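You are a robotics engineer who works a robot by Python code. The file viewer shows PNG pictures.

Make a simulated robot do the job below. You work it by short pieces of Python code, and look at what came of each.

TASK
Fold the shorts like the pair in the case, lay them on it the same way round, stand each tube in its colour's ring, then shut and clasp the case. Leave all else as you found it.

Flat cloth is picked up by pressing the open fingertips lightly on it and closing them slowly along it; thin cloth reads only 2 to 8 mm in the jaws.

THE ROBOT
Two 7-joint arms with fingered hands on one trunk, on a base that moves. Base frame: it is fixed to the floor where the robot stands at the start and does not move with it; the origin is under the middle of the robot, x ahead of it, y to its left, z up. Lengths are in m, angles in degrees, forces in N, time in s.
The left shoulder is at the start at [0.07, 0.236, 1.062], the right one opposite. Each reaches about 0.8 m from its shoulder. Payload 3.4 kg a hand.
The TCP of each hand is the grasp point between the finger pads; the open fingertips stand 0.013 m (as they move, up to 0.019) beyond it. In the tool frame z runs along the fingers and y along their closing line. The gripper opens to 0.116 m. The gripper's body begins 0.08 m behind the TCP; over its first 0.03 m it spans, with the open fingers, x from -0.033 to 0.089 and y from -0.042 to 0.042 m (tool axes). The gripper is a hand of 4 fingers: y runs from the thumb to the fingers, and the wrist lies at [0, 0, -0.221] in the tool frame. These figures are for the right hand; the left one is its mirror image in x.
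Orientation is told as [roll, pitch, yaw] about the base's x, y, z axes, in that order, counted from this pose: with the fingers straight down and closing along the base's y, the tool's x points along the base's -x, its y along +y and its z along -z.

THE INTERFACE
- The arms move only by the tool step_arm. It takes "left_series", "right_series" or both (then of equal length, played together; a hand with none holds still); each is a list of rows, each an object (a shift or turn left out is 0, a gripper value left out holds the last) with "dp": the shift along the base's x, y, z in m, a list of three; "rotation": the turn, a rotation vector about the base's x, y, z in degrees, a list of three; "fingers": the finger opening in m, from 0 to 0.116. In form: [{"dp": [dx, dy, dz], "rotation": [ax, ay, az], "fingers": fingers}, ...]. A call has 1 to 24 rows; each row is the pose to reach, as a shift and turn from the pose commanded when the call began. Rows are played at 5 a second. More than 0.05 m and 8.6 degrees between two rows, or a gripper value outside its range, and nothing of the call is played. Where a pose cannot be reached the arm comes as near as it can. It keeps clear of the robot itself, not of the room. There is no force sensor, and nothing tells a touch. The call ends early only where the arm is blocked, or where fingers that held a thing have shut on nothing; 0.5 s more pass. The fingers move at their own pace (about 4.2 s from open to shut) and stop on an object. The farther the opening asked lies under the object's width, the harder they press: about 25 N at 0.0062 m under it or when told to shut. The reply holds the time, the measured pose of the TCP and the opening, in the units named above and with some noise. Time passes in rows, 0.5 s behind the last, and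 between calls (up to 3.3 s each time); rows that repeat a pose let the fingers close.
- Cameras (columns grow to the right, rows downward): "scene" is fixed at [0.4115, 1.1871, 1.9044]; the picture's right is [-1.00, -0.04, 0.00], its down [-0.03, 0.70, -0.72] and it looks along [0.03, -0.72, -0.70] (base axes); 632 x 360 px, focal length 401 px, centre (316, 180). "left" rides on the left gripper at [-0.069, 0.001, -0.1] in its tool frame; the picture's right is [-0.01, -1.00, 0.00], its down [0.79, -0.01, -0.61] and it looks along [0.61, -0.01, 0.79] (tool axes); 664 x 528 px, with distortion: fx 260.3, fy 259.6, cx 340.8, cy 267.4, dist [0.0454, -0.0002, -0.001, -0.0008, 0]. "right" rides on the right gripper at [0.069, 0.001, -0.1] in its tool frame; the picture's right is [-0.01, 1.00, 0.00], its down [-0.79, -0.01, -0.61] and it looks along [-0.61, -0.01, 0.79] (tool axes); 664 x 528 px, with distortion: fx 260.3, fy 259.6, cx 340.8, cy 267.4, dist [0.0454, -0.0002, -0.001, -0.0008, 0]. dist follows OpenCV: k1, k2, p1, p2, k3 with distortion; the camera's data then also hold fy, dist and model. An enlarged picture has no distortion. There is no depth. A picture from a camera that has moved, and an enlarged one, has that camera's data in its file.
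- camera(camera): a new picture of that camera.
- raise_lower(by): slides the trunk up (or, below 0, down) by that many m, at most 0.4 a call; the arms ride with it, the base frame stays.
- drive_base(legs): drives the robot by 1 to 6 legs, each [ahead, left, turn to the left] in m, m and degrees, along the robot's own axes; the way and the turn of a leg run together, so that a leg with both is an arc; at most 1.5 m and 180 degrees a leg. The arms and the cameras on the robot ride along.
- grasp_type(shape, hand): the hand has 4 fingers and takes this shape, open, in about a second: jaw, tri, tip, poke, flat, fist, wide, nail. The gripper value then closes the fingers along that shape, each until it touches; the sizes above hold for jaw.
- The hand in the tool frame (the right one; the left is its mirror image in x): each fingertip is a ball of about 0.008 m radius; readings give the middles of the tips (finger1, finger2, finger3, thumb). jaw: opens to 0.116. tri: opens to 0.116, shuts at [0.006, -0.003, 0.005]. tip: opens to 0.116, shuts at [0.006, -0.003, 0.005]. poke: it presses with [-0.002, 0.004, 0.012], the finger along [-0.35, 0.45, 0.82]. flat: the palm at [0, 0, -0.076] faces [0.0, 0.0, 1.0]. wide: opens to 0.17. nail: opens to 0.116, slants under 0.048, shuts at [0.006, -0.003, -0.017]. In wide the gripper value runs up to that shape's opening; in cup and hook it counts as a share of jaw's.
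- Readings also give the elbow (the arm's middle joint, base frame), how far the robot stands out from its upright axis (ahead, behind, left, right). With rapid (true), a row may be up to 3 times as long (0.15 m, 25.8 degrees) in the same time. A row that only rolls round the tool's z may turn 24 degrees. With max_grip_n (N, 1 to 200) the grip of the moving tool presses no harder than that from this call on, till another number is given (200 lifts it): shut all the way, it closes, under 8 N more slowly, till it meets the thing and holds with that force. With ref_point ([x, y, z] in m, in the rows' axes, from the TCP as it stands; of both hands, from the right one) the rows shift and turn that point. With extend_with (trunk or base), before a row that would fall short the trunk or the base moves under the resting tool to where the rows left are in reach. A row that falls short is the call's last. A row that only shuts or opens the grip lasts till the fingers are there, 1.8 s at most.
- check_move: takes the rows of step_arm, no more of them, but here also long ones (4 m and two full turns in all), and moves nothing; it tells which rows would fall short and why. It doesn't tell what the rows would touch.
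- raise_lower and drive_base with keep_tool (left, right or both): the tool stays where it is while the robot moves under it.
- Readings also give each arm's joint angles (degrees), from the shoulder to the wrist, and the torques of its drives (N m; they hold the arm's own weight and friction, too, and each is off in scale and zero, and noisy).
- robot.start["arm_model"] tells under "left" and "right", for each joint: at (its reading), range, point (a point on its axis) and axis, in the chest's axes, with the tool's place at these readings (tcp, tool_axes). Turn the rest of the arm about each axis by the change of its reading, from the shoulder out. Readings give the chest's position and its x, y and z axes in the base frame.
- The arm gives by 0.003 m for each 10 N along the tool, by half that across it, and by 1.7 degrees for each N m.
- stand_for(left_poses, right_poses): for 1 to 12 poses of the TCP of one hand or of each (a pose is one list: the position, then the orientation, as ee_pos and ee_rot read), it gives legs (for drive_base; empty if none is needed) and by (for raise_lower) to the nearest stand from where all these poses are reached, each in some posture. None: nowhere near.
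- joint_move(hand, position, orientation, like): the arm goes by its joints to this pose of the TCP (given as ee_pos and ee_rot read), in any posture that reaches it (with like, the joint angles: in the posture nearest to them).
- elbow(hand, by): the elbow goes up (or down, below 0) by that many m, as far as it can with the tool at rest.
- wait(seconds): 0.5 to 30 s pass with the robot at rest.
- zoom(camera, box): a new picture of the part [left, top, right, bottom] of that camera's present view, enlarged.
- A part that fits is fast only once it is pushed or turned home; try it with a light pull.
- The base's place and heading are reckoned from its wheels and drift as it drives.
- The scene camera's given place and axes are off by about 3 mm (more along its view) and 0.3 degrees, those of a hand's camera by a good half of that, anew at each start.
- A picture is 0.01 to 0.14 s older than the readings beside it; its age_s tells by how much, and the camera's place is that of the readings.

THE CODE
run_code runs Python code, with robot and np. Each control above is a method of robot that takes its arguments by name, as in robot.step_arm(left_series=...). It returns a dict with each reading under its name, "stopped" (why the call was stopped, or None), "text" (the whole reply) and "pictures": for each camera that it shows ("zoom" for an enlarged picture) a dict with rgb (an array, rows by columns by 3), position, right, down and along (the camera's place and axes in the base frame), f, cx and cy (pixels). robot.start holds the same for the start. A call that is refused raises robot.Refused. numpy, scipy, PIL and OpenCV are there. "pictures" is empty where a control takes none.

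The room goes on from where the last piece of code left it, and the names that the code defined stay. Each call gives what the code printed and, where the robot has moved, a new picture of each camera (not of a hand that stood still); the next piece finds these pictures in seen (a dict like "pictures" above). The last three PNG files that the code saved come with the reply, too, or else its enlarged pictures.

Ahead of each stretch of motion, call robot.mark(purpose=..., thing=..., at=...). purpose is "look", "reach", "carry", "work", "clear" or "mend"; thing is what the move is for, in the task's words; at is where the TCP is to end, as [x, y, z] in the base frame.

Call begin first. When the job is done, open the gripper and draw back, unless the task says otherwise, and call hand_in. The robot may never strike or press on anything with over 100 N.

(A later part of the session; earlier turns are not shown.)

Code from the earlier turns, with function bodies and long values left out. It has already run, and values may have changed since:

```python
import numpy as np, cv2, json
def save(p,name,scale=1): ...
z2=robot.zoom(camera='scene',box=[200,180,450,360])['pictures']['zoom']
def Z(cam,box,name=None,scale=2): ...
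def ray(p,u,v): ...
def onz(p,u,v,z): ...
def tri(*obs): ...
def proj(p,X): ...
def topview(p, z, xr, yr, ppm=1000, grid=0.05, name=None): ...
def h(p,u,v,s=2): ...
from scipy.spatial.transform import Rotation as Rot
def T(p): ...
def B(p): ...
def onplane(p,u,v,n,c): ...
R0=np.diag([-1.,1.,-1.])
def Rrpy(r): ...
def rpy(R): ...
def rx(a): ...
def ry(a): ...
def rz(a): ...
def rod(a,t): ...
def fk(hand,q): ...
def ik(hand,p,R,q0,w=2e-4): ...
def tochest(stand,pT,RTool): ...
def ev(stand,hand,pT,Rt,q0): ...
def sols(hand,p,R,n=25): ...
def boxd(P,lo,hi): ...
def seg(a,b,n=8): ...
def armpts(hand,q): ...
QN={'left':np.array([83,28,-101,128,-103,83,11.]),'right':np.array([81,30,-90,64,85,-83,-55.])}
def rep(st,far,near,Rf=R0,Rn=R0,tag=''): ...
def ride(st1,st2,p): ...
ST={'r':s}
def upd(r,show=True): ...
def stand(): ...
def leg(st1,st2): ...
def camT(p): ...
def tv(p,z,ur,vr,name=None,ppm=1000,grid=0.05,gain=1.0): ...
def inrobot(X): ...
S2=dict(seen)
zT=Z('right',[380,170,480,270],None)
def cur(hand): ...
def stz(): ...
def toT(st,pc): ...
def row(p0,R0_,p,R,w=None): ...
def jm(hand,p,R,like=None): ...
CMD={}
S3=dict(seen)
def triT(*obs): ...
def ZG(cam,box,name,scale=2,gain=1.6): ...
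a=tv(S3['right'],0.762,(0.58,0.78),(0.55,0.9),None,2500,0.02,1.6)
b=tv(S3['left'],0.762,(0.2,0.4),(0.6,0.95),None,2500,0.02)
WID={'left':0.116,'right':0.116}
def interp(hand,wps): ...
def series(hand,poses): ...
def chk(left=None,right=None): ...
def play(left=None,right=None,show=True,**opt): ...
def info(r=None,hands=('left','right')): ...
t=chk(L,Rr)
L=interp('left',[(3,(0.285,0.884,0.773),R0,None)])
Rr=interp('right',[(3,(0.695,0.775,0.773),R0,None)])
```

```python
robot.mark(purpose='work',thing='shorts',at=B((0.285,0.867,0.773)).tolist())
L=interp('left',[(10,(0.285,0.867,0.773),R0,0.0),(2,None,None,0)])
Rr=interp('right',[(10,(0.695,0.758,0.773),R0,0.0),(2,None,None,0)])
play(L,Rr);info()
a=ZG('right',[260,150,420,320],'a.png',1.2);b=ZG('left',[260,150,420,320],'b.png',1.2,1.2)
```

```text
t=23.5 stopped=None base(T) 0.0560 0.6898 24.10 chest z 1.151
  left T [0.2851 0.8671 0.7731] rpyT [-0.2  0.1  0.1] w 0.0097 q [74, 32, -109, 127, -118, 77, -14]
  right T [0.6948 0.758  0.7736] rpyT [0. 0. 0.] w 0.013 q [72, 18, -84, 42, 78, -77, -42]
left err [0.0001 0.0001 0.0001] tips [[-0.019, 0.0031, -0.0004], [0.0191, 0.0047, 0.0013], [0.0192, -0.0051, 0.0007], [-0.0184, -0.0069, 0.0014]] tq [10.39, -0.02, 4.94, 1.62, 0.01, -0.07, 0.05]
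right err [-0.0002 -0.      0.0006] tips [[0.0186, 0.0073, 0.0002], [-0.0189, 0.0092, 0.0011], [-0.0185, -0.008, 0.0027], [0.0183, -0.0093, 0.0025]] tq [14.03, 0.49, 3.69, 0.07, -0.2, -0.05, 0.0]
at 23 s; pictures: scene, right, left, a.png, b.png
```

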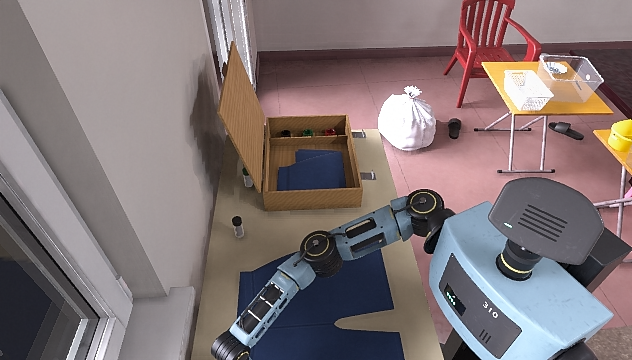

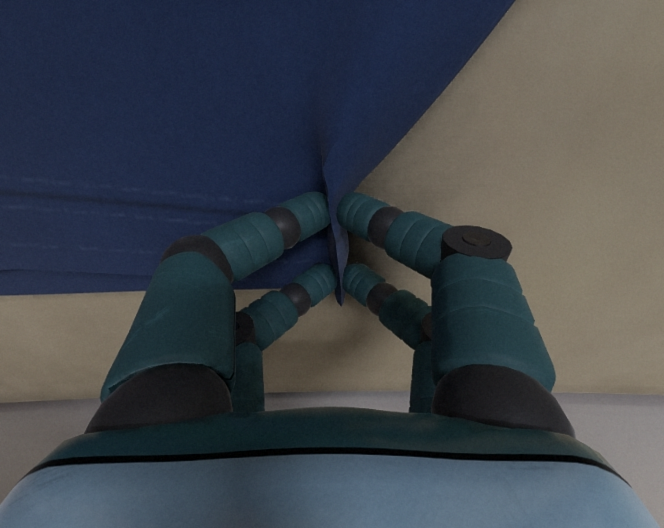

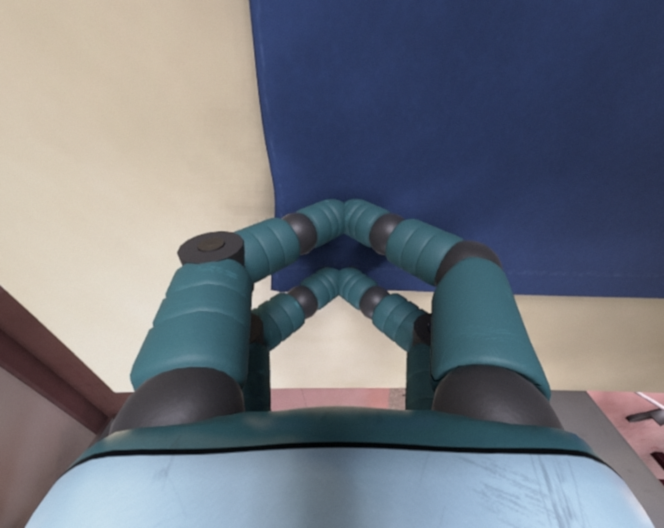

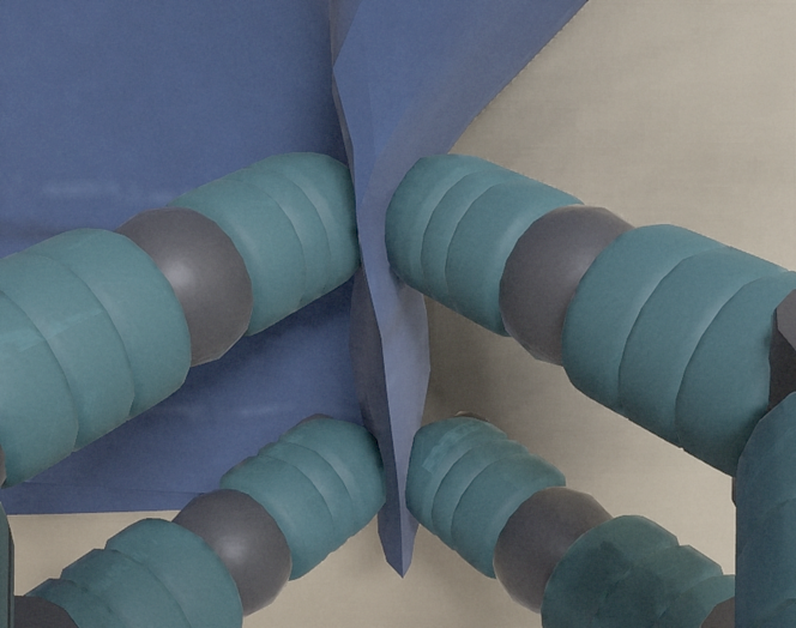

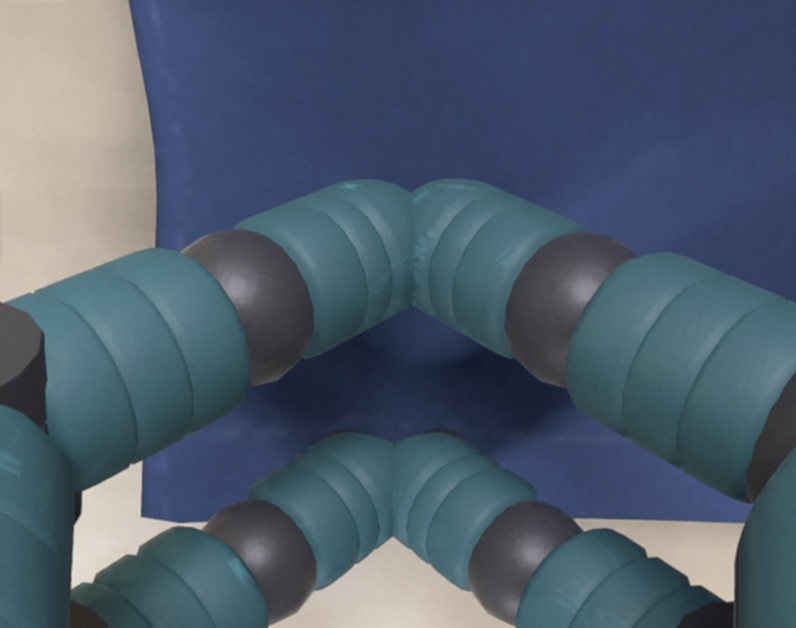

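```python
print([T(onz(seen['left'],*q,0.764)).round(4) for q in [(271,290),(273,180),(260,90),(250,2)]])
robot.mark(purpose='mend',thing='shorts',at=B((0.285,0.862,0.772)).tolist())
L=interp('left',[(2,(0.285,0.866,0.785),R0,0.004),(9,(0.285,0.861,0.787),R0,0.05),(1,None,None,None)])
play(L);info(hands=['left'])
print([T(onz(ST['r']['pictures']['left'],*q,0.764)).round(4) for q in [(271,290)]] if ST['r']['pictures'] else '')
```

```text
[array([0.2543, 0.9055, 0.764 ]), array([0.3164, 0.8952, 0.764 ]), array([0.3467, 0.8948, 0.764 ]), array([0.3669, 0.8936, 0.764 ])]
t=27.7 stopped=None base(T) 0.0560 0.6898 24.10 chest z 1.151
  left T [0.2852 0.8611 0.7872] rpyT [-0.2  0.   0.1] w 0.0481 q [77, 31, -108, 128, -115, 78, -12]
  right T [0.6948 0.758  0.7736] rpyT [0. 0. 0.] w 0.013 q [72, 18, -84, 42, 78, -77, -42]
left err [0.0002 0.0001 0.0002] tips [[-0.0192, 0.0321, 0.0047], [0.019, 0.0332, 0.0048], [0.0191, -0.0318, 0.0046], [-0.0176, -0.0313, 0.0051]] tq [10.99, -0.49, 5.01, 1.43, -0.06, -0.11, 0.1]
at 28 s; pictures: scene, left
```

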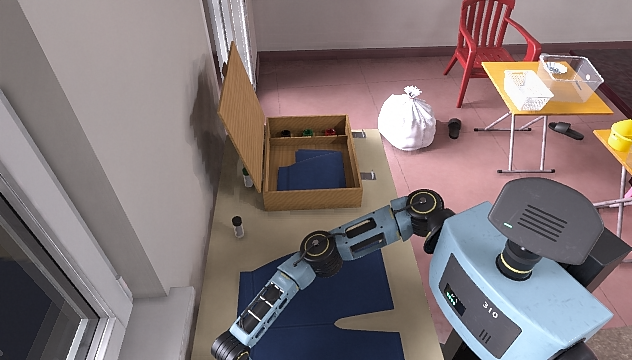

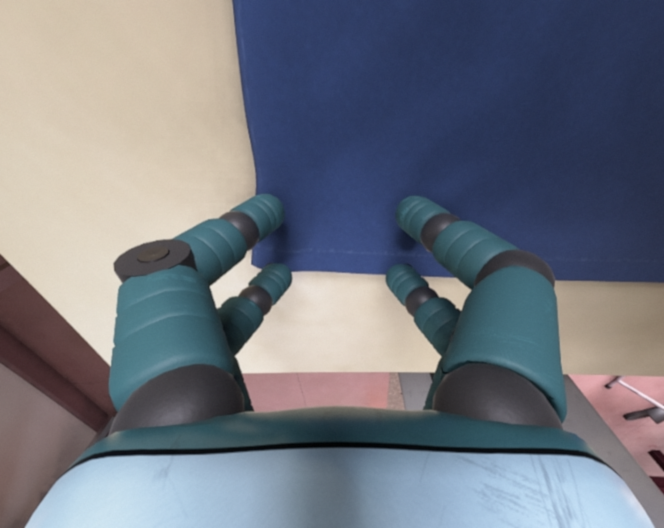

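```python
L=interp('left',[(4,(0.287,0.858,0.771),R0,0.05),(1,None,None,None),(7,(0.287,0.846,0.771),R0,0.022)])
play(L);info(hands=['left'])
b=ZG('left',[260,150,420,320],'b.png',1.2,1.2)
```

```text
t=30.7 stopped=None base(T) 0.0560 0.6898 24.10 chest z 1.151
  left T [0.2871 0.8461 0.773 ] rpyT [-0.2  0.   0. ] w 0.0168 q [74, 28, -109, 126, -117, 77, -11]
  right T [0.6948 0.758  0.7737] rpyT [0. 0. 0.] w 0.013 q [72, 18, -84, 42, 78, -77, -42]
left err [0.0001 0.0001 0.002 ] tips [[-0.0195, 0.0085, 0.0015], [0.0195, 0.0099, 0.0023], [0.0179, -0.0083, 0.0023], [-0.0173, -0.0111, 0.0024]] tq [9.52, -0.33, 3.58, 1.32, 0.19, 0.03, 0.08]
at 31 s; pictures: scene, left, b.png
```

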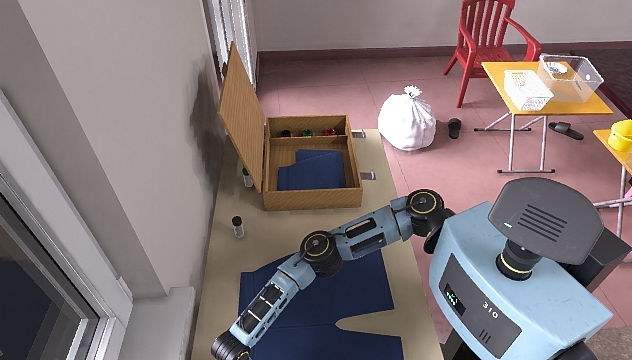

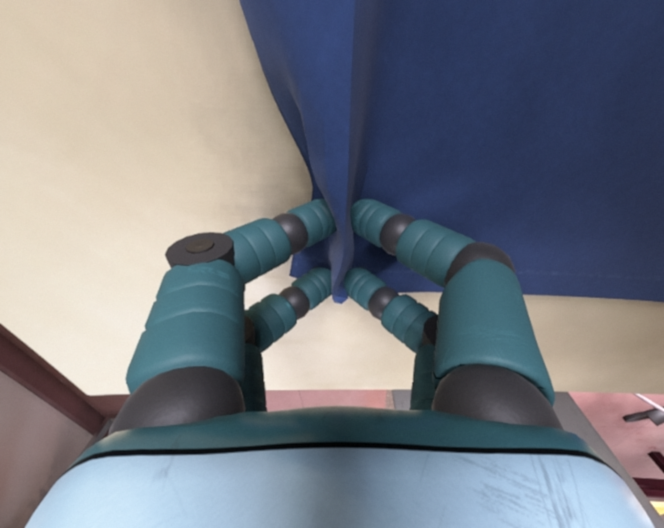

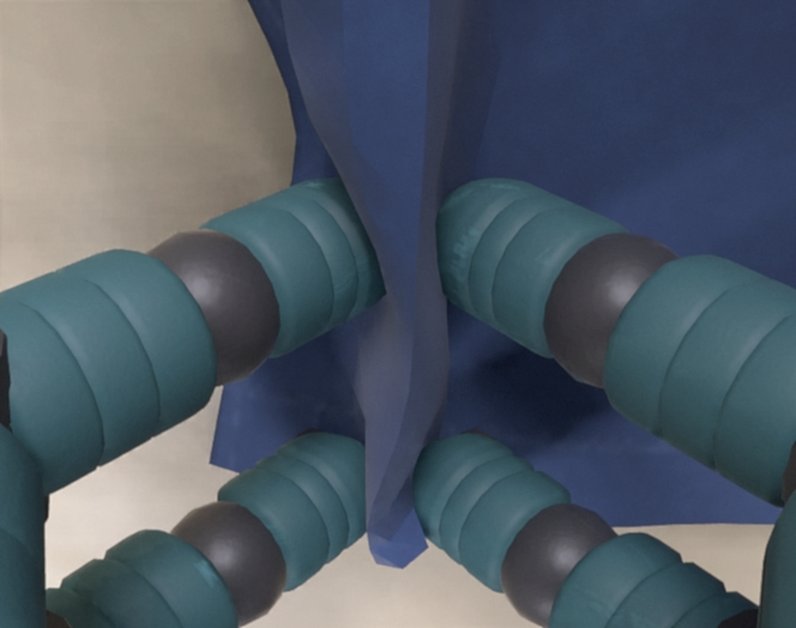

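```python
zW=Z('scene',[225,215,435,360])
tv(zW,0.762,(0.2,0.8),(0.15,0.75),'a.png',1500,gain=1.5)
tv(z2,0.762,(0.2,0.8),(0.15,0.75),'b.png',1500,gain=1.5)
zX=Z('scene',[205,265,290,360],'c.png',2)
```

```text
at 31 s; pictures: a.png, b.png, c.png
```

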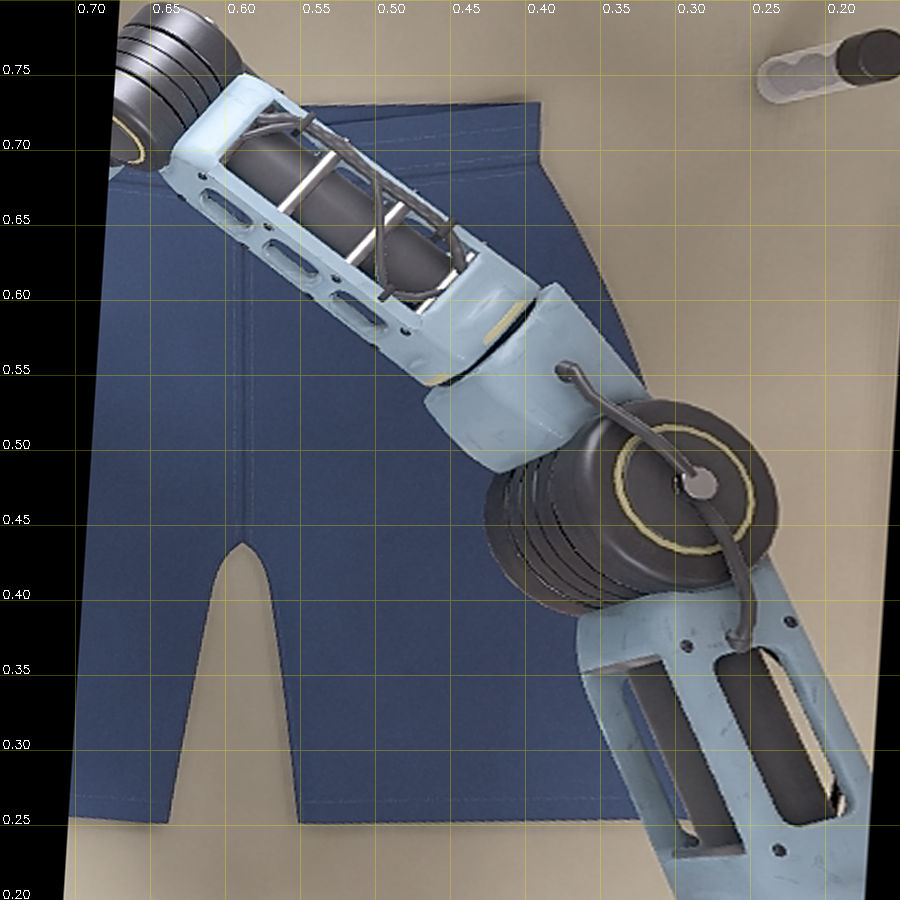

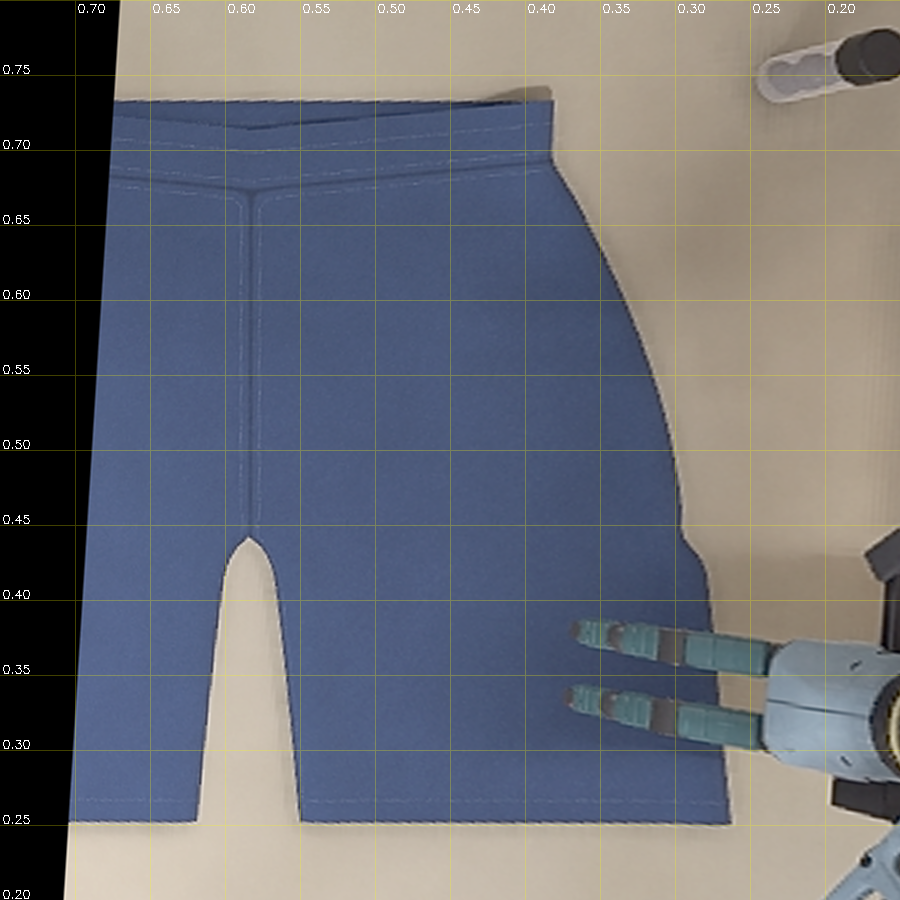

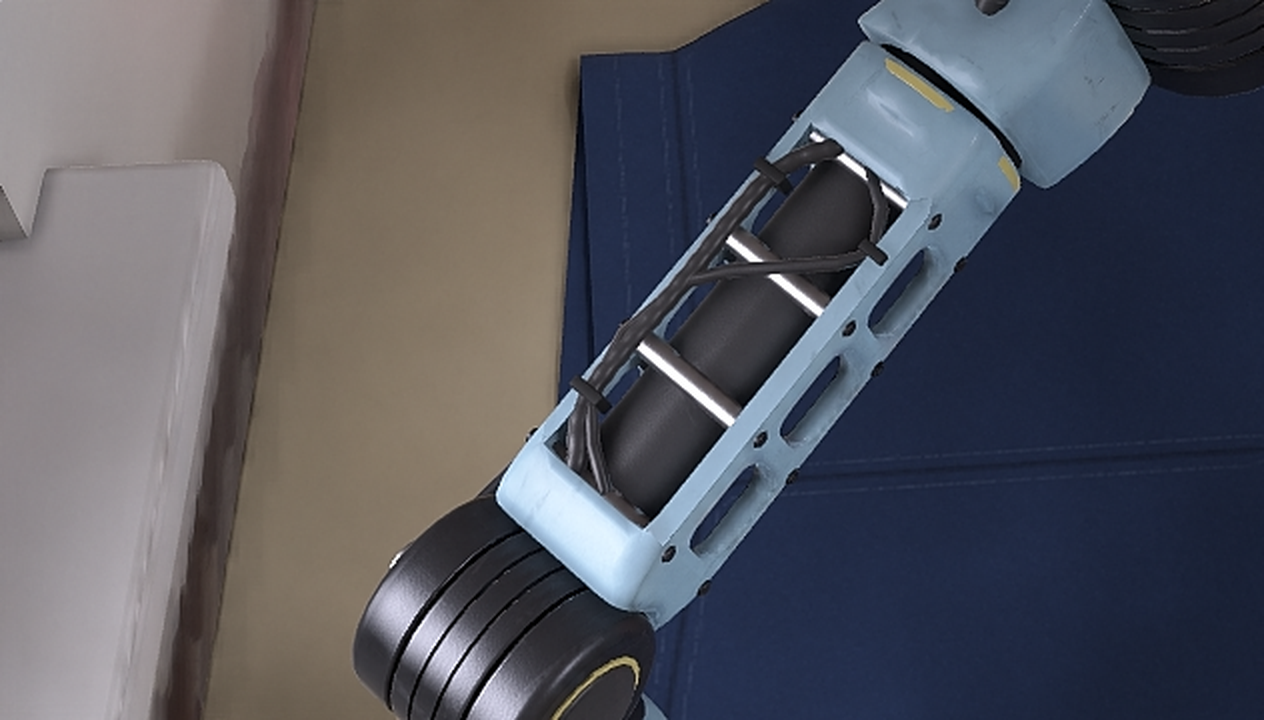

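```python
def arc(p0,p1,n,shape):
    # shape 'up': steep first, 'down': steep last
    p0=np.array(p0,float);p1=np.array(p1,float);out=[]
    for i in range(1,n+1):
        t=i/n;t=t*t*(3-2*t)*0.5+0.5*t
        a,b=(t**1.5,t) if shape=='up' else (1-(1-t)**1.5,t)
        out.append(np.array([p0[0]+a*(p1[0]-p0[0]),p0[1]+a*(p1[1]-p0[1]),p0[2]+b*(p1[2]-p0[2])]))
    return out
def withR(ps,Ra,Rb,w):
    rv=Rot.from_matrix(Rb@Ra.T).as_rotvec();n=len(ps)
    return [(p,Rot.from_rotvec(rv*(i+1)/n).as_matrix()@Ra,w) for i,p in enumerate(ps)]
Na=np.array([0.292,0.780,0.915]);Fa=np.array([0.695,0.702,0.878])
RNa=rz(-9)@ry(6)@R0;RFa=rz(-9)@R0
L=interp('left',[(3,None,None,0.0)]);L=[(p,R,0.0) for p,R,w in L]+withR(arc(CMD['left'][0],Na,9,'up'),R0,RNa,0)
Rr=interp('right',[(3,None,None,0.0)])+withR(arc(CMD['right'][0],Fa,9,'up'),R0,RFa,0)
st1=stz();st2=(0.0,0.0,43.5,st1[3]);d=np.array([0.292,0.415,0.915])-ride(st1,st2,Na);st2=(d[0],d[1],43.5,st1[3])
print(st2,ride(st1,st2,Fa))
rep(st1,Fa,Na,RFa,RNa,'lift');rep(st2,(0.695,0.444,0.785),(0.287,0.362,0.785),rx(30)@R0,ry(8)@R0,'down')
t=chk(L,Rr)
if 'short' not in t:
    robot.mark(purpose='work',thing='shorts',at=B(Na).tolist())
    play(L,Rr);info()
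```

```text
(np.float64(0.0993623846848074), np.float64(0.25150310300768963), 43.5, 1.1506) [0.698  0.4753 0.878 ]
lift r e0.000 q[83, 35, -88, 63, 86, -86, -29] ch0.287 | l e0.000 q[87, 13, -91, 122, -88, 92, -15] ch0.111 aa 0.33
down r e0.000 q[64, 58, -85, 84, 92, -44, -28] ch0.329 | l e0.000 q[75, 1, -108, 110, -103, 82, -21] ch0.083 aa 0.35
every row is in reach
t=34.6 stopped=None base(T) 0.0560 0.6898 24.10 chest z 1.150
  left T [0.2921 0.7795 0.9149] rpyT [ 0.1  5.9 -8.8] w 0.0135 q [86, 12, -90, 122, -88, 93, -13]
  right T [0.6948 0.7018 0.8776] rpyT [-0.2  0.1 -8.9] w 0.0129 q [80, 36, -83, 66, 82, -88, -28]
left err [ 0.0001 -0.0005 -0.0001] tips [[-0.0191, 0.007, 0.001], [0.0185, 0.009, 0.0022], [0.0189, -0.0079, 0.0018], [-0.0182, -0.01, 0.0024]] tq [11.22, -0.16, 6.25, 0.31, 0.17, 0.07, 0.01]
right err [-0.0002 -0.0002 -0.0004] tips [[0.0186, 0.0073, 0.0002], [-0.0189, 0.0092, 0.0011], [-0.0185, -0.008, 0.0027], [0.0178, -0.0087, 0.0025]] tq [14.16, 0.35, 6.03, 0.51, -0.15, 0.04, 0.06]
at 35 s; pictures: scene, right, left
```

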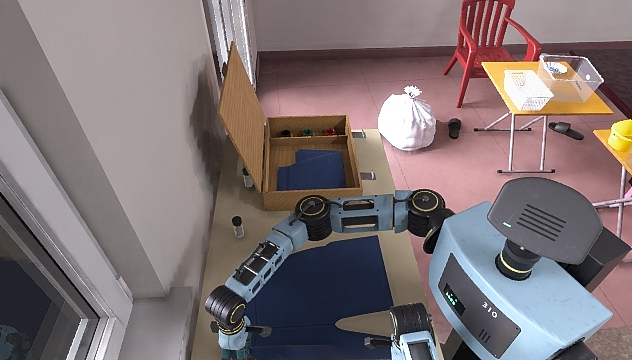

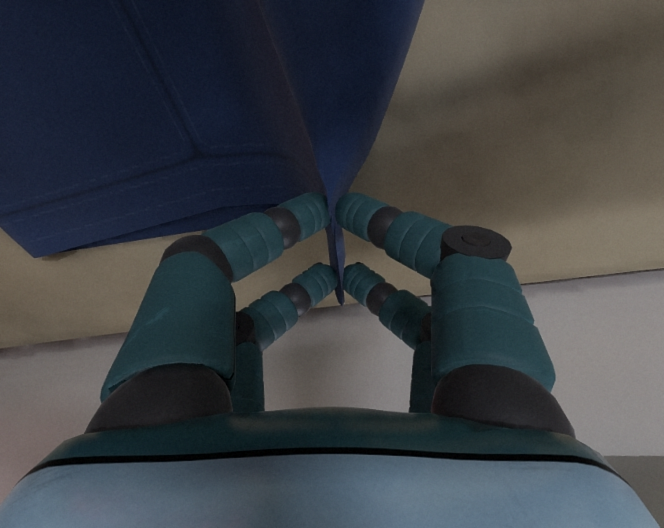

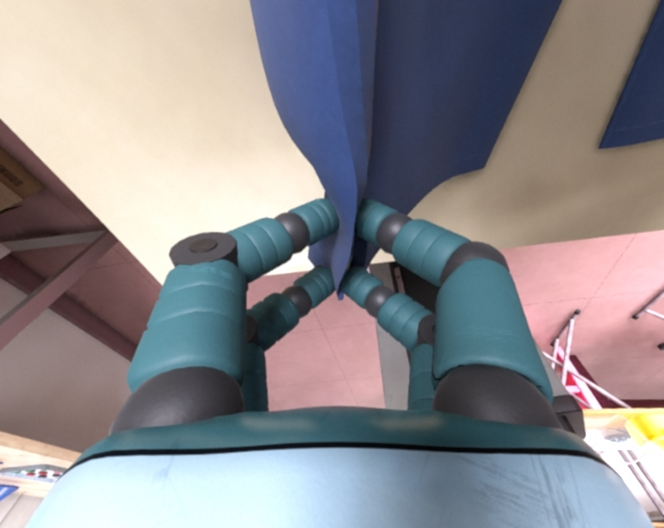

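```python
LID0=np.array([0.665,0.866]);LID1=np.array([0.757,1.22])
def lid_d(P):
    P=np.atleast_2d(P);a=LID1-LID0;t=np.clip(((P[:,[0,2]]-LID0)@a)/(a@a),0,1.08)
    d2=((P[:,[0,2]]-(LID0+t[:,None]*a))**2).sum(1);dv=np.maximum(np.maximum(-0.341-P[:,1],P[:,1]-0.131),0)
    return np.sqrt(d2+dv**2)
st2=(0.09,0.2515,43.5,st1[3])
for p,R in (((0.69,0.475,0.878),rz(10)@R0),((0.695,0.444,0.785),rx(30)@R0),((0.695,0.38,0.80),rx(30)@R0)):
    q,e,pts,pc=ev(st2,'right',p,R,QN['right']);P=np.array([toT(st2,x) for x in np.vstack([pts[3],armpts('right',q)])]);print(P[0].round(2),P[8].round(2),lid_d(P).min().round(3))
def drive(st_to,hands=('left','right'),**kw):
    a=stand();r=robot.drive_base(legs=[leg(a,st_to)[0]],**kw);upd(r);b=stand()
    for hand in hands:
        p,R=CMD[hand];CMD[hand]=(ride(a,b,p),rz(b[2]-a[2])@R)
    return r
robot.mark(purpose='work',thing='shorts',at=B(ride(st1,st2,Na)).tolist())
drive(st2);info()
```

```text
[0.57 0.2  1.12] [0.69 0.48 1.1 ] 0.173
[0.56 0.08 1.08] [0.69 0.33 0.98] 0.103
[0.55 0.02 1.1 ] [0.69 0.27 0.99] 0.081
t=37.6 stopped=None base(T) 0.0837 0.2539 43.00 chest z 1.150
  left T [0.2797 0.4101 0.915 ] rpyT [0.1 5.9 9.9] w 0.0135 q [86, 12, -90, 122, -88, 93, -13]
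  right T [0.686  0.4678 0.8783] rpyT [-0.2  0.1  9.9] w 0.0129 q [81, 36, -83, 66, 82, -88, -28]
left err [ 0.0019 -0.0056  0.    ] tips [[-0.0191, 0.007, 0.001], [0.0185, 0.009, 0.0022], [0.0189, -0.0079, 0.0018], [-0.0182, -0.01, 0.0024]] tq [10.88, 0.26, 6.27, 0.18, 0.21, 0.04, 0.06]
right err [ 0.0017 -0.0047  0.0003] tips [[0.0186, 0.0073, 0.0002], [-0.0189, 0.0092, 0.0011], [-0.0185, -0.008, 0.0027], [0.0195, -0.0089, 0.0019]] tq [14.0, 0.19, 5.98, 0.06, -0.06, 0.04, -0.07]
at 38 s; pictures: scene, right, left
```

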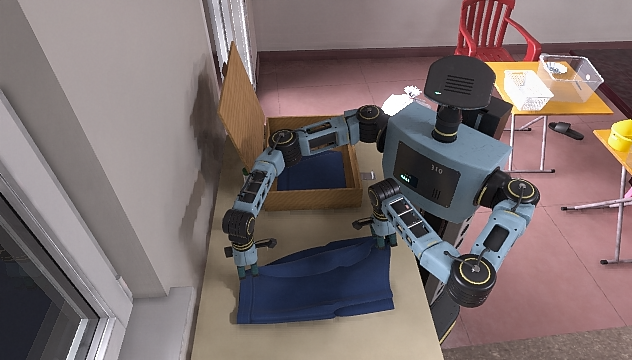

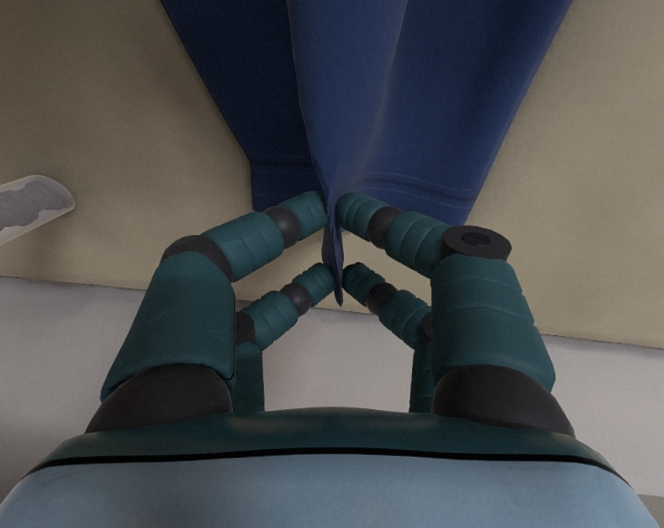

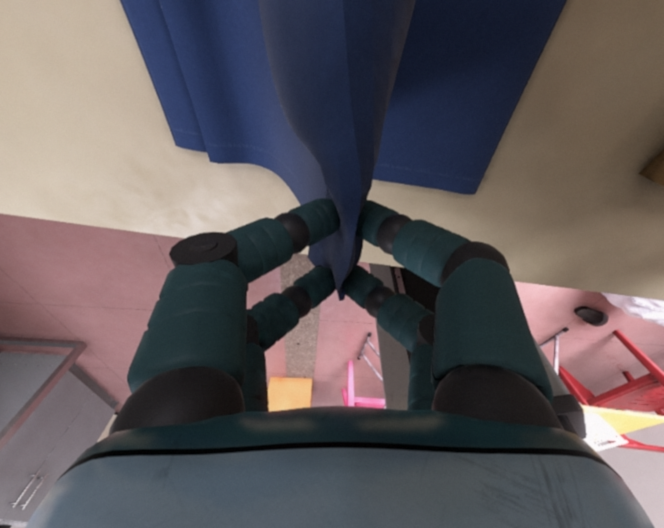

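```python
zY=ZG('scene',[215,205,425,335],'a.png',2,1.5)
r=robot.camera(camera='left');pl=r['pictures']['left'];print(r['text'][:300])
a=tv(seen['right'],0.762,(0.5,0.8),(0.2,0.7),None,2000,0.02,1.6);b=tv(seen['left'],0.762,(0.2,0.45),(0.2,0.7),None,2000,0.02,1.5)
save(np.vstack([a,b]),'b.png')
tv(zY,0.762,(0.2,0.8),(0.15,0.7),'c.png',1500,gain=1.5);
```

```text
taken
at 38 s; pictures: a.png, b.png, c.png
```

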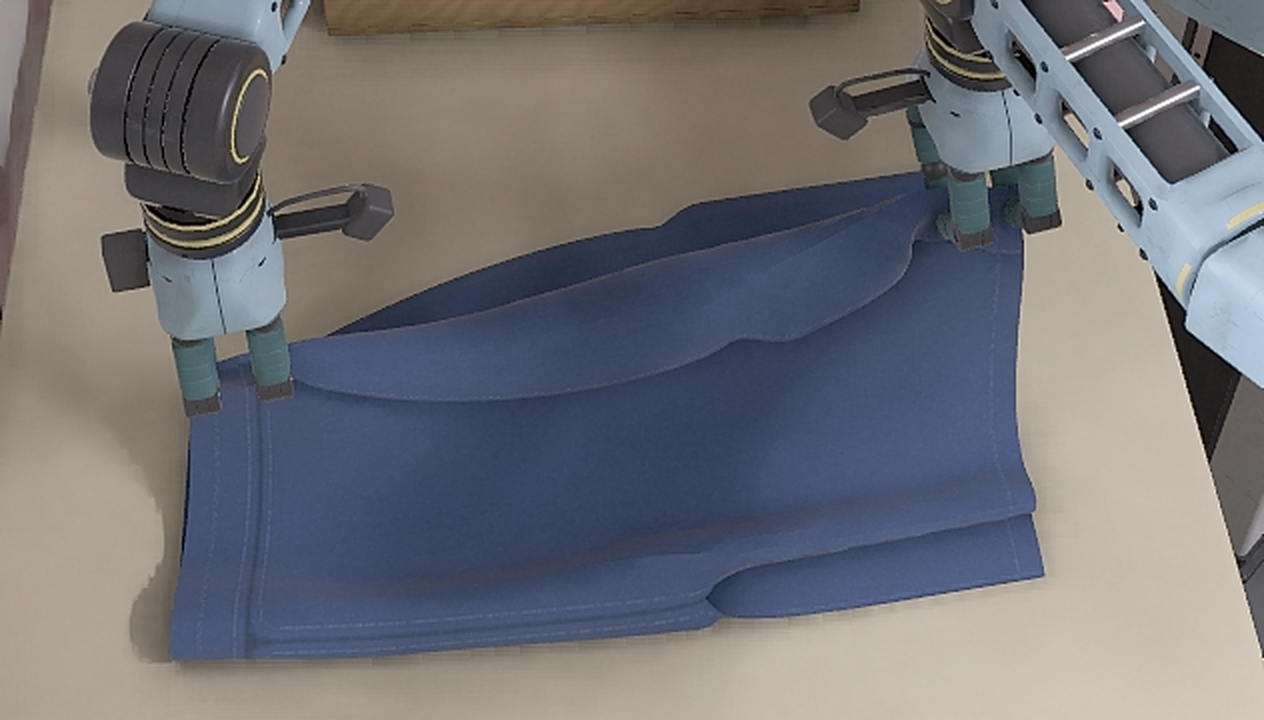

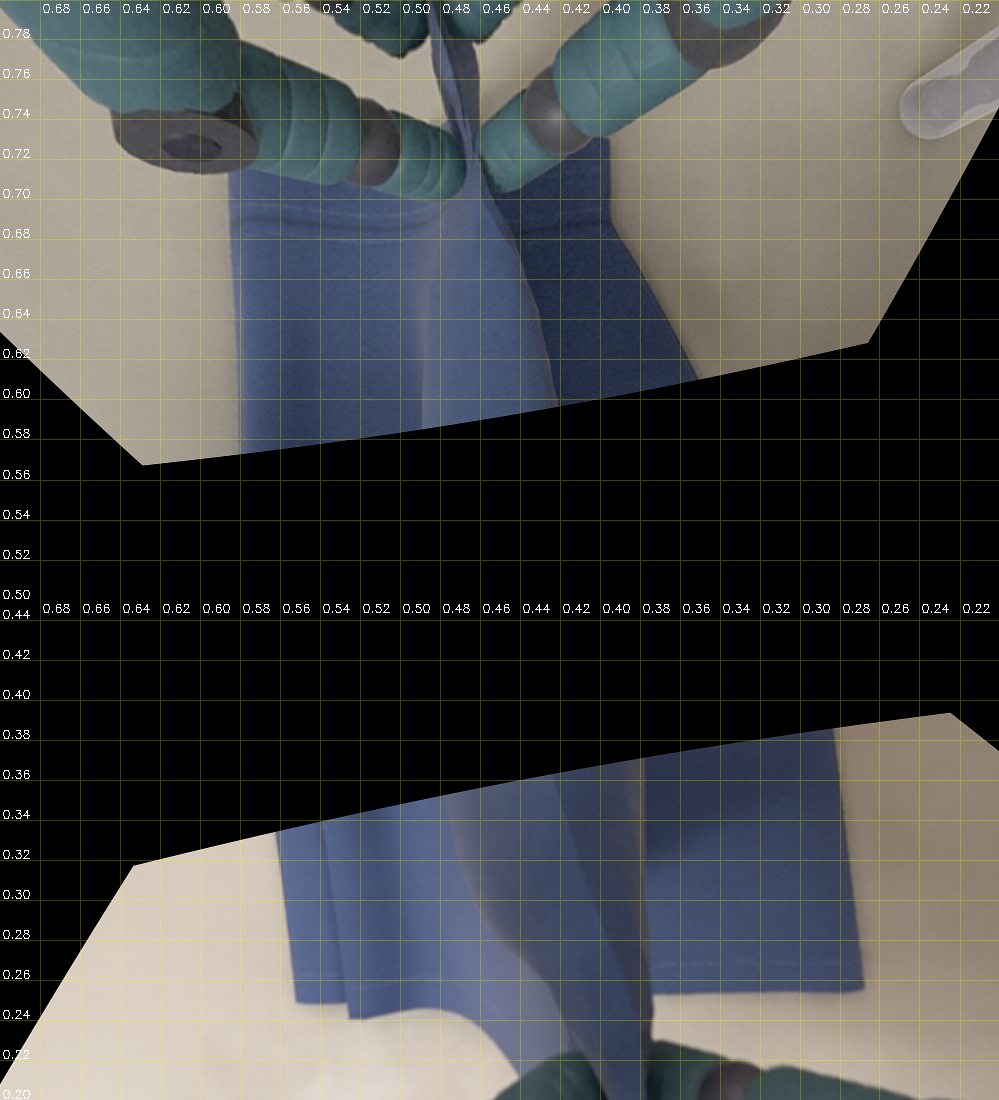

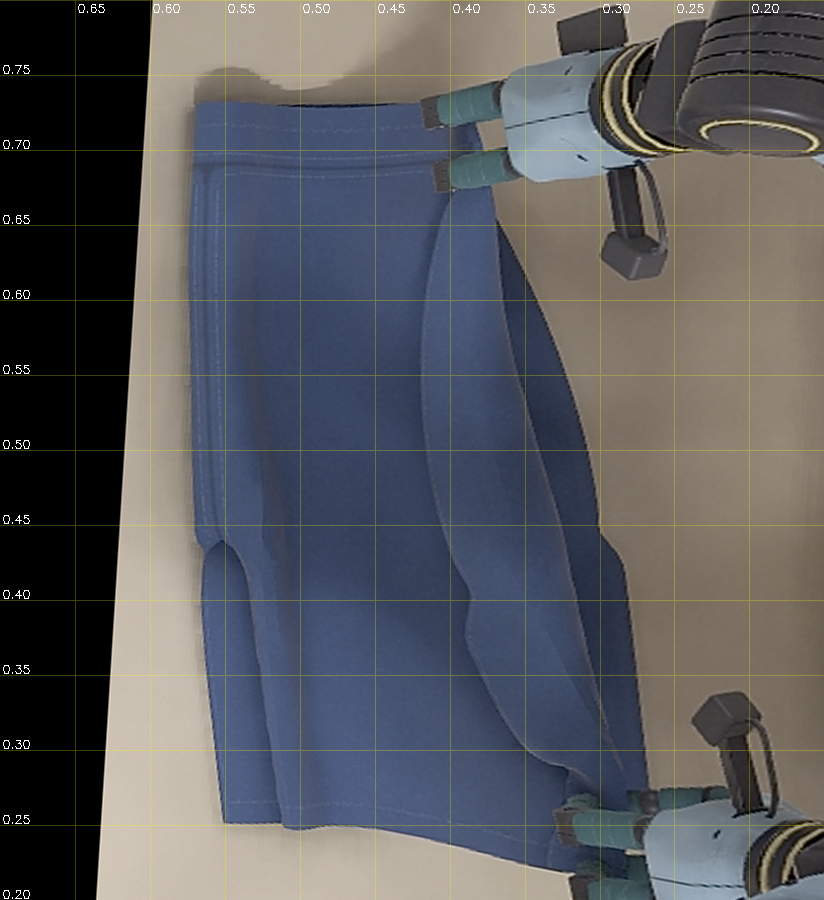

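```python
print('top inner hem',triT((seen['left'],210,161),h(zY,1033,513)),'bottom inner hem',triT((seen['left'],176,146),h(zY,1044,576)))
r=robot.wait(seconds=0.5);upd(r);info()
```

```text
top inner hem (array([0.2506, 0.5192, 0.7766]), [0.0029, 0.0029]) bottom inner hem (array([0.2503, 0.5511, 0.7633]), [0.0014, 0.0014])
t=38.1 stopped=None base(T) 0.0837 0.2539 43.00 chest z 1.150
  left T [0.2796 0.4107 0.915 ] rpyT [-0.   6.   9.9] w 0.0135 q [86, 12, -90, 122, -88, 93, -13]
  right T [0.6856 0.4684 0.8782] rpyT [-0.2  0.1 10. ] w 0.0129 q [81, 36, -83, 65, 82, -88, -28]
left err [ 0.0019 -0.005   0.    ] tips [[-0.0191, 0.007, 0.001], [0.0185, 0.009, 0.0022], [0.0189, -0.0079, 0.0018], [-0.0182, -0.01, 0.0024]] tq [11.49, -0.26, 6.21, 0.43, 0.18, 0.05, 0.07]
right err [ 0.0014 -0.0041  0.0002] tips [[0.0186, 0.0073, 0.0002], [-0.0189, 0.0092, 0.0011], [-0.0185, -0.008, 0.0027], [0.0195, -0.0089, 0.0019]] tq [14.49, 1.04, 6.09, 0.13, -0.09, 0.04, -0.06]
at 38 s; pictures: scene
```

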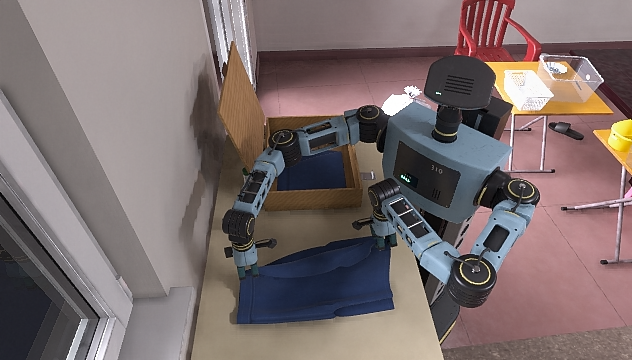

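```python
def sync(hands=('left','right')):
    for hand in hands: CMD[hand]=cur(hand)
sync()
N1=np.array([0.288,0.352,0.785]);F1=np.array([0.696,0.445,0.785])
def lin(p0,p1,n):
    p0=np.array(p0,float);p1=np.array(p1,float)
    return [p0+(p1-p0)*((lambda t:t*t*(3-2*t)*0.5+0.5*t)(i/n)) for i in range(1,n+1)]
L=withR(lin(CMD['left'][0],N1,10),CMD['left'][1],ry(4)@R0,0)
Rr=withR(lin(CMD['right'][0],F1,10),CMD['right'][1],R0,0)
t=chk(L,Rr)
chk(L+[(N1+[0,-0.04,0],ry(4)@R0,0.03),(N1+[0,-0.08,0.0],ry(4)@R0,0.03)],None)
if 'short' not in t:
    robot.mark(purpose='work',thing='shorts',at=B(N1).tolist())
    play(L,Rr);info()
    zY=ZG('scene',[215,205,425,335],'a.png',2,1.5)
```

```text
every row is in reach
every row is in reach
t=40.7 stopped=None base(T) 0.0837 0.2539 43.00 chest z 1.150
  left T [0.2877 0.3521 0.7855] rpyT [0.3 4.1 0.3] w 0.0135 q [75, -1, -108, 111, -107, 81, -17]
  right T [0.6953 0.4446 0.7855] rpyT [0.1 0.1 0.2] w 0.0129 q [71, 36, -83, 61, 79, -78, -22]
left err [-0.0003  0.0001  0.0005] tips [[-0.0191, 0.007, 0.001], [0.0185, 0.009, 0.0022], [0.0189, -0.0079, 0.0018], [-0.0182, -0.01, 0.0024]] tq [9.04, -2.27, 5.26, 1.11, 0.12, -0.22, -0.03]
right err [-0.0007 -0.0004  0.0005] tips [[0.0186, 0.0073, 0.0002], [-0.0189, 0.0092, 0.0011], [-0.0185, -0.008, 0.0027], [0.0195, -0.0089, 0.0019]] tq [13.31, 2.1, 5.55, -0.04, -0.35, 0.33, 0.02]
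at 41 s; pictures: scene, right, left, a.png
```

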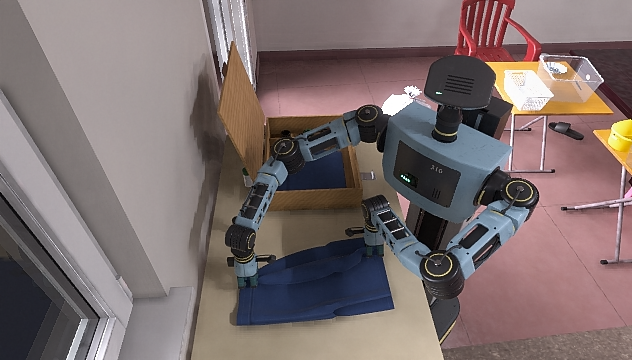

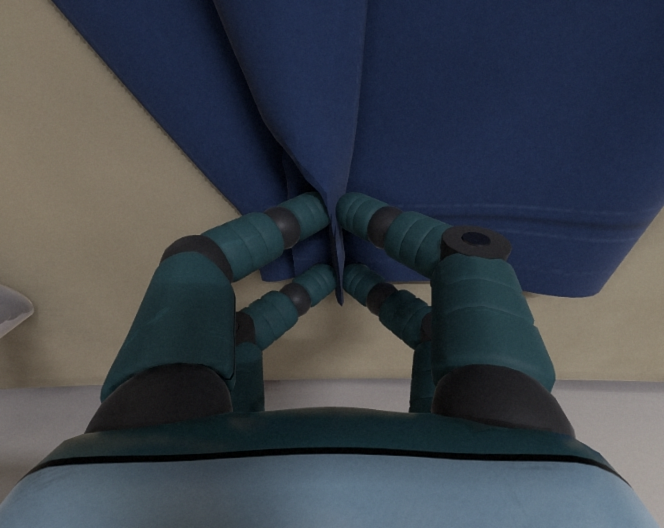

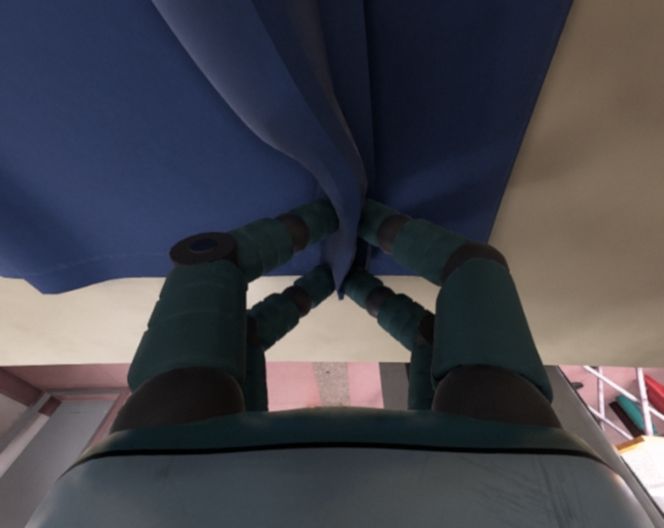

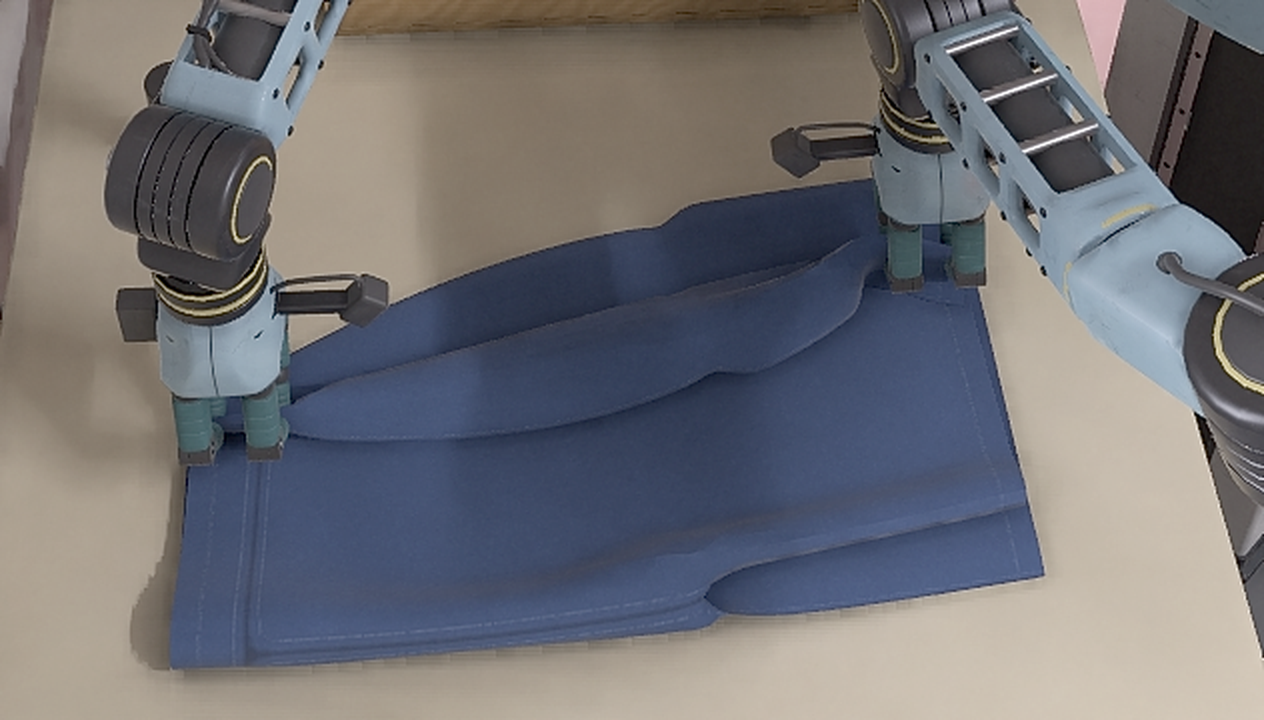

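```python
robot.mark(purpose='work',thing='shorts',at=B(N1+[0,-0.025,0]).tolist())
L=interp('left',[(8,N1+[0,-0.025,0.001],None,0.042)])
Rr=interp('right',[(8,F1+[0,-0.022,0.001],None,0.042)])
play(L,Rr);info()
zY=ZG('scene',[215,205,425,335],'a.png',2,1.5)
```

```text
t=42.9 stopped=None base(T) 0.0837 0.2539 43.00 chest z 1.150
  left T [0.2876 0.3269 0.7857] rpyT [0.3 4.1 0.2] w 0.0404 q [74, -6, -108, 108, -107, 82, -15]
  right T [0.696  0.4227 0.7858] rpyT [0.1 0.1 0.1] w 0.0411 q [70, 41, -83, 67, 78, -78, -21]
left err [-0.0004 -0.0001 -0.0003] tips [[-0.0189, 0.0289, 0.0045], [0.0187, 0.0285, 0.0049], [0.0194, -0.0288, 0.0043], [-0.0178, -0.0294, 0.0044]] tq [9.28, -3.04, 5.99, 0.96, 0.04, -0.07, 0.09]
right err [-0.     -0.0003 -0.0002] tips [[0.019, 0.0292, 0.0045], [-0.0194, 0.0287, 0.0046], [-0.0194, -0.0285, 0.0048], [0.0192, -0.0289, 0.005]] tq [12.69, 2.29, 5.7, 0.78, -0.01, -0.03, 0.01]
at 43 s; pictures: scene, right, left, a.png
```

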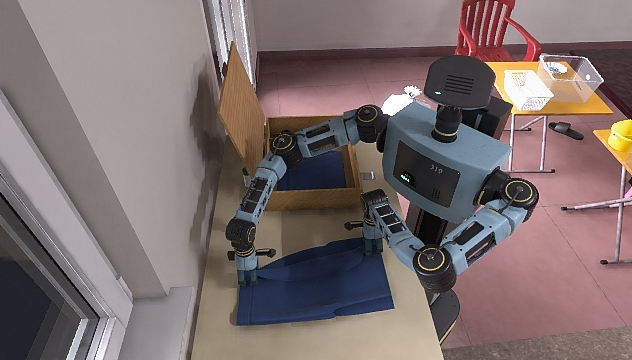

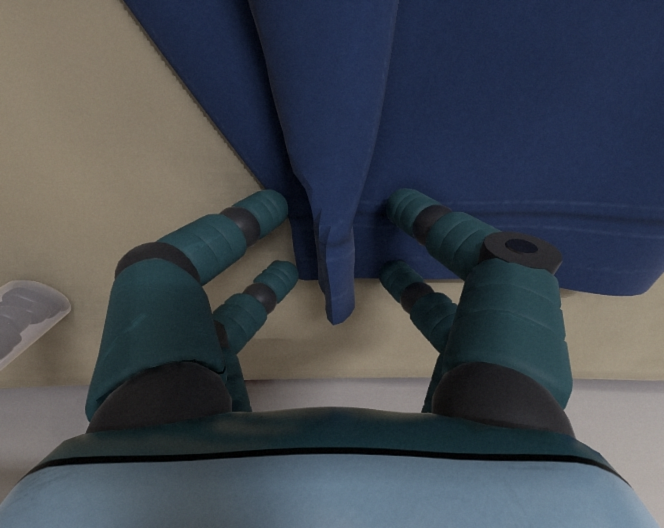

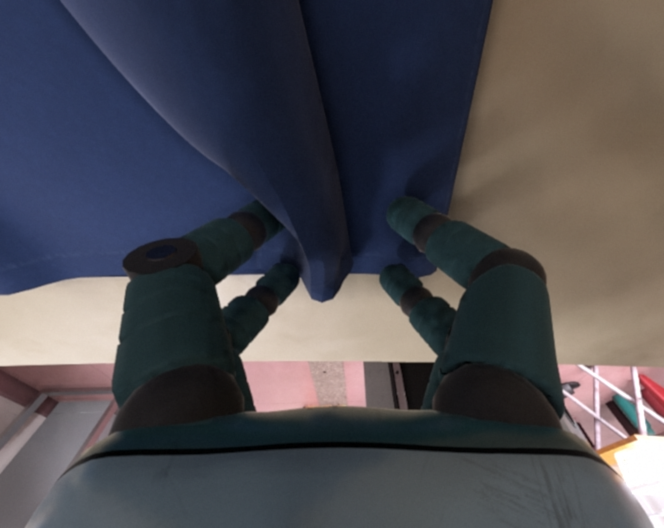

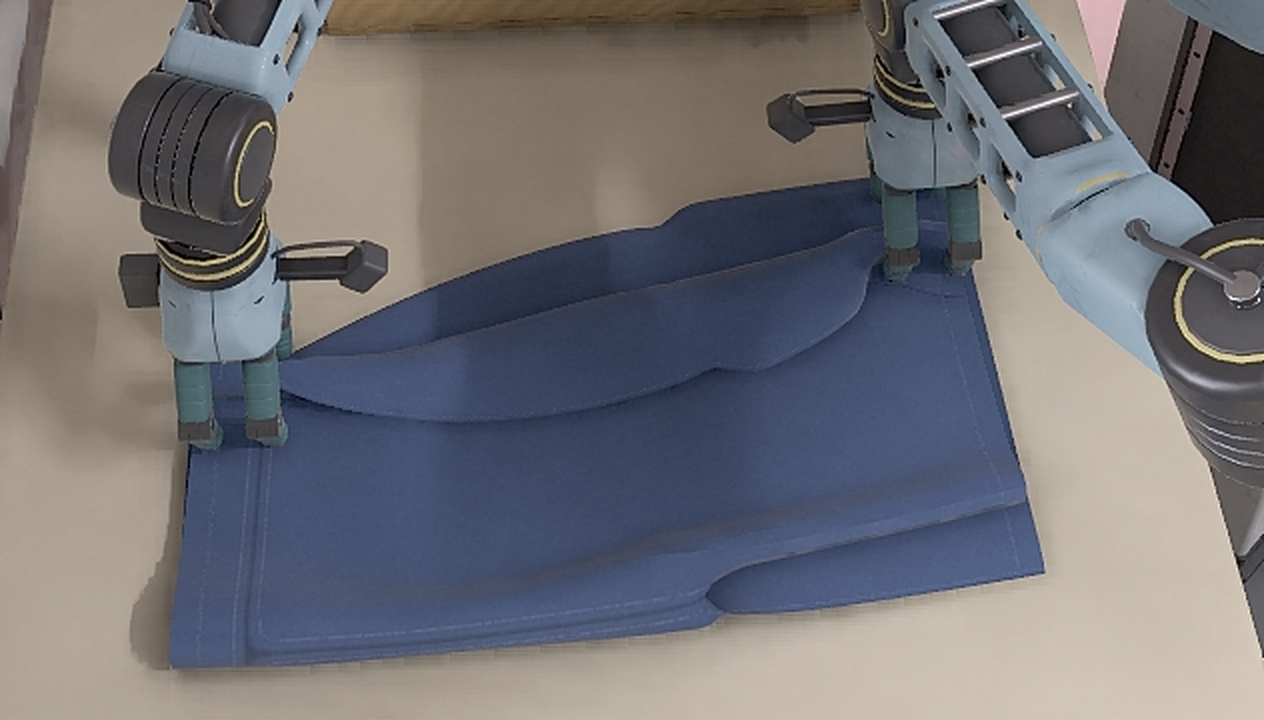

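```python
RL=rx(-14)@ry(4)@R0
L=interp('left',[(10,(0.292,0.245,0.7925),RL,None)])
Rr=interp('right',[(10,(0.690,0.355,0.786),None,None)])
t=chk(L,Rr)
if 'short' not in t:
    robot.mark(purpose='work',thing='shorts',at=B((0.292,0.245,0.7925)).tolist())
    play(L,Rr);info()
    zY=ZG('scene',[215,205,425,335],'a.png',2,1.5)
```

```text
every row is in reach
t=45.5 stopped=None base(T) 0.0837 0.2539 43.00 chest z 1.150
  left T [0.2921 0.2448 0.7925] rpyT [-13.7   3.7  -0.8] w 0.0411 q [67, -10, -105, 105, -107, 74, -16]
  right T [0.6903 0.3545 0.7863] rpyT [0.1 0.1 0.2] w 0.0413 q [68, 56, -84, 82, 79, -76, -20]
left err [ 0.0001 -0.0002  0.    ] tips [[-0.0187, 0.029, 0.0041], [0.0187, 0.0285, 0.0049], [0.0194, -0.0288, 0.0043], [-0.0178, -0.0294, 0.0044]] tq [8.93, -4.08, 6.36, 1.37, 0.11, -0.16, 0.01]
right err [ 0.0003 -0.0005  0.0003] tips [[0.019, 0.0292, 0.0045], [-0.0194, 0.0287, 0.0046], [-0.0191, -0.0285, 0.0048], [0.0192, -0.0289, 0.005]] tq [10.93, 2.38, 6.13, 0.21, 0.05, -0.09, -0.04]
at 46 s; pictures: scene, right, left, a.png
```

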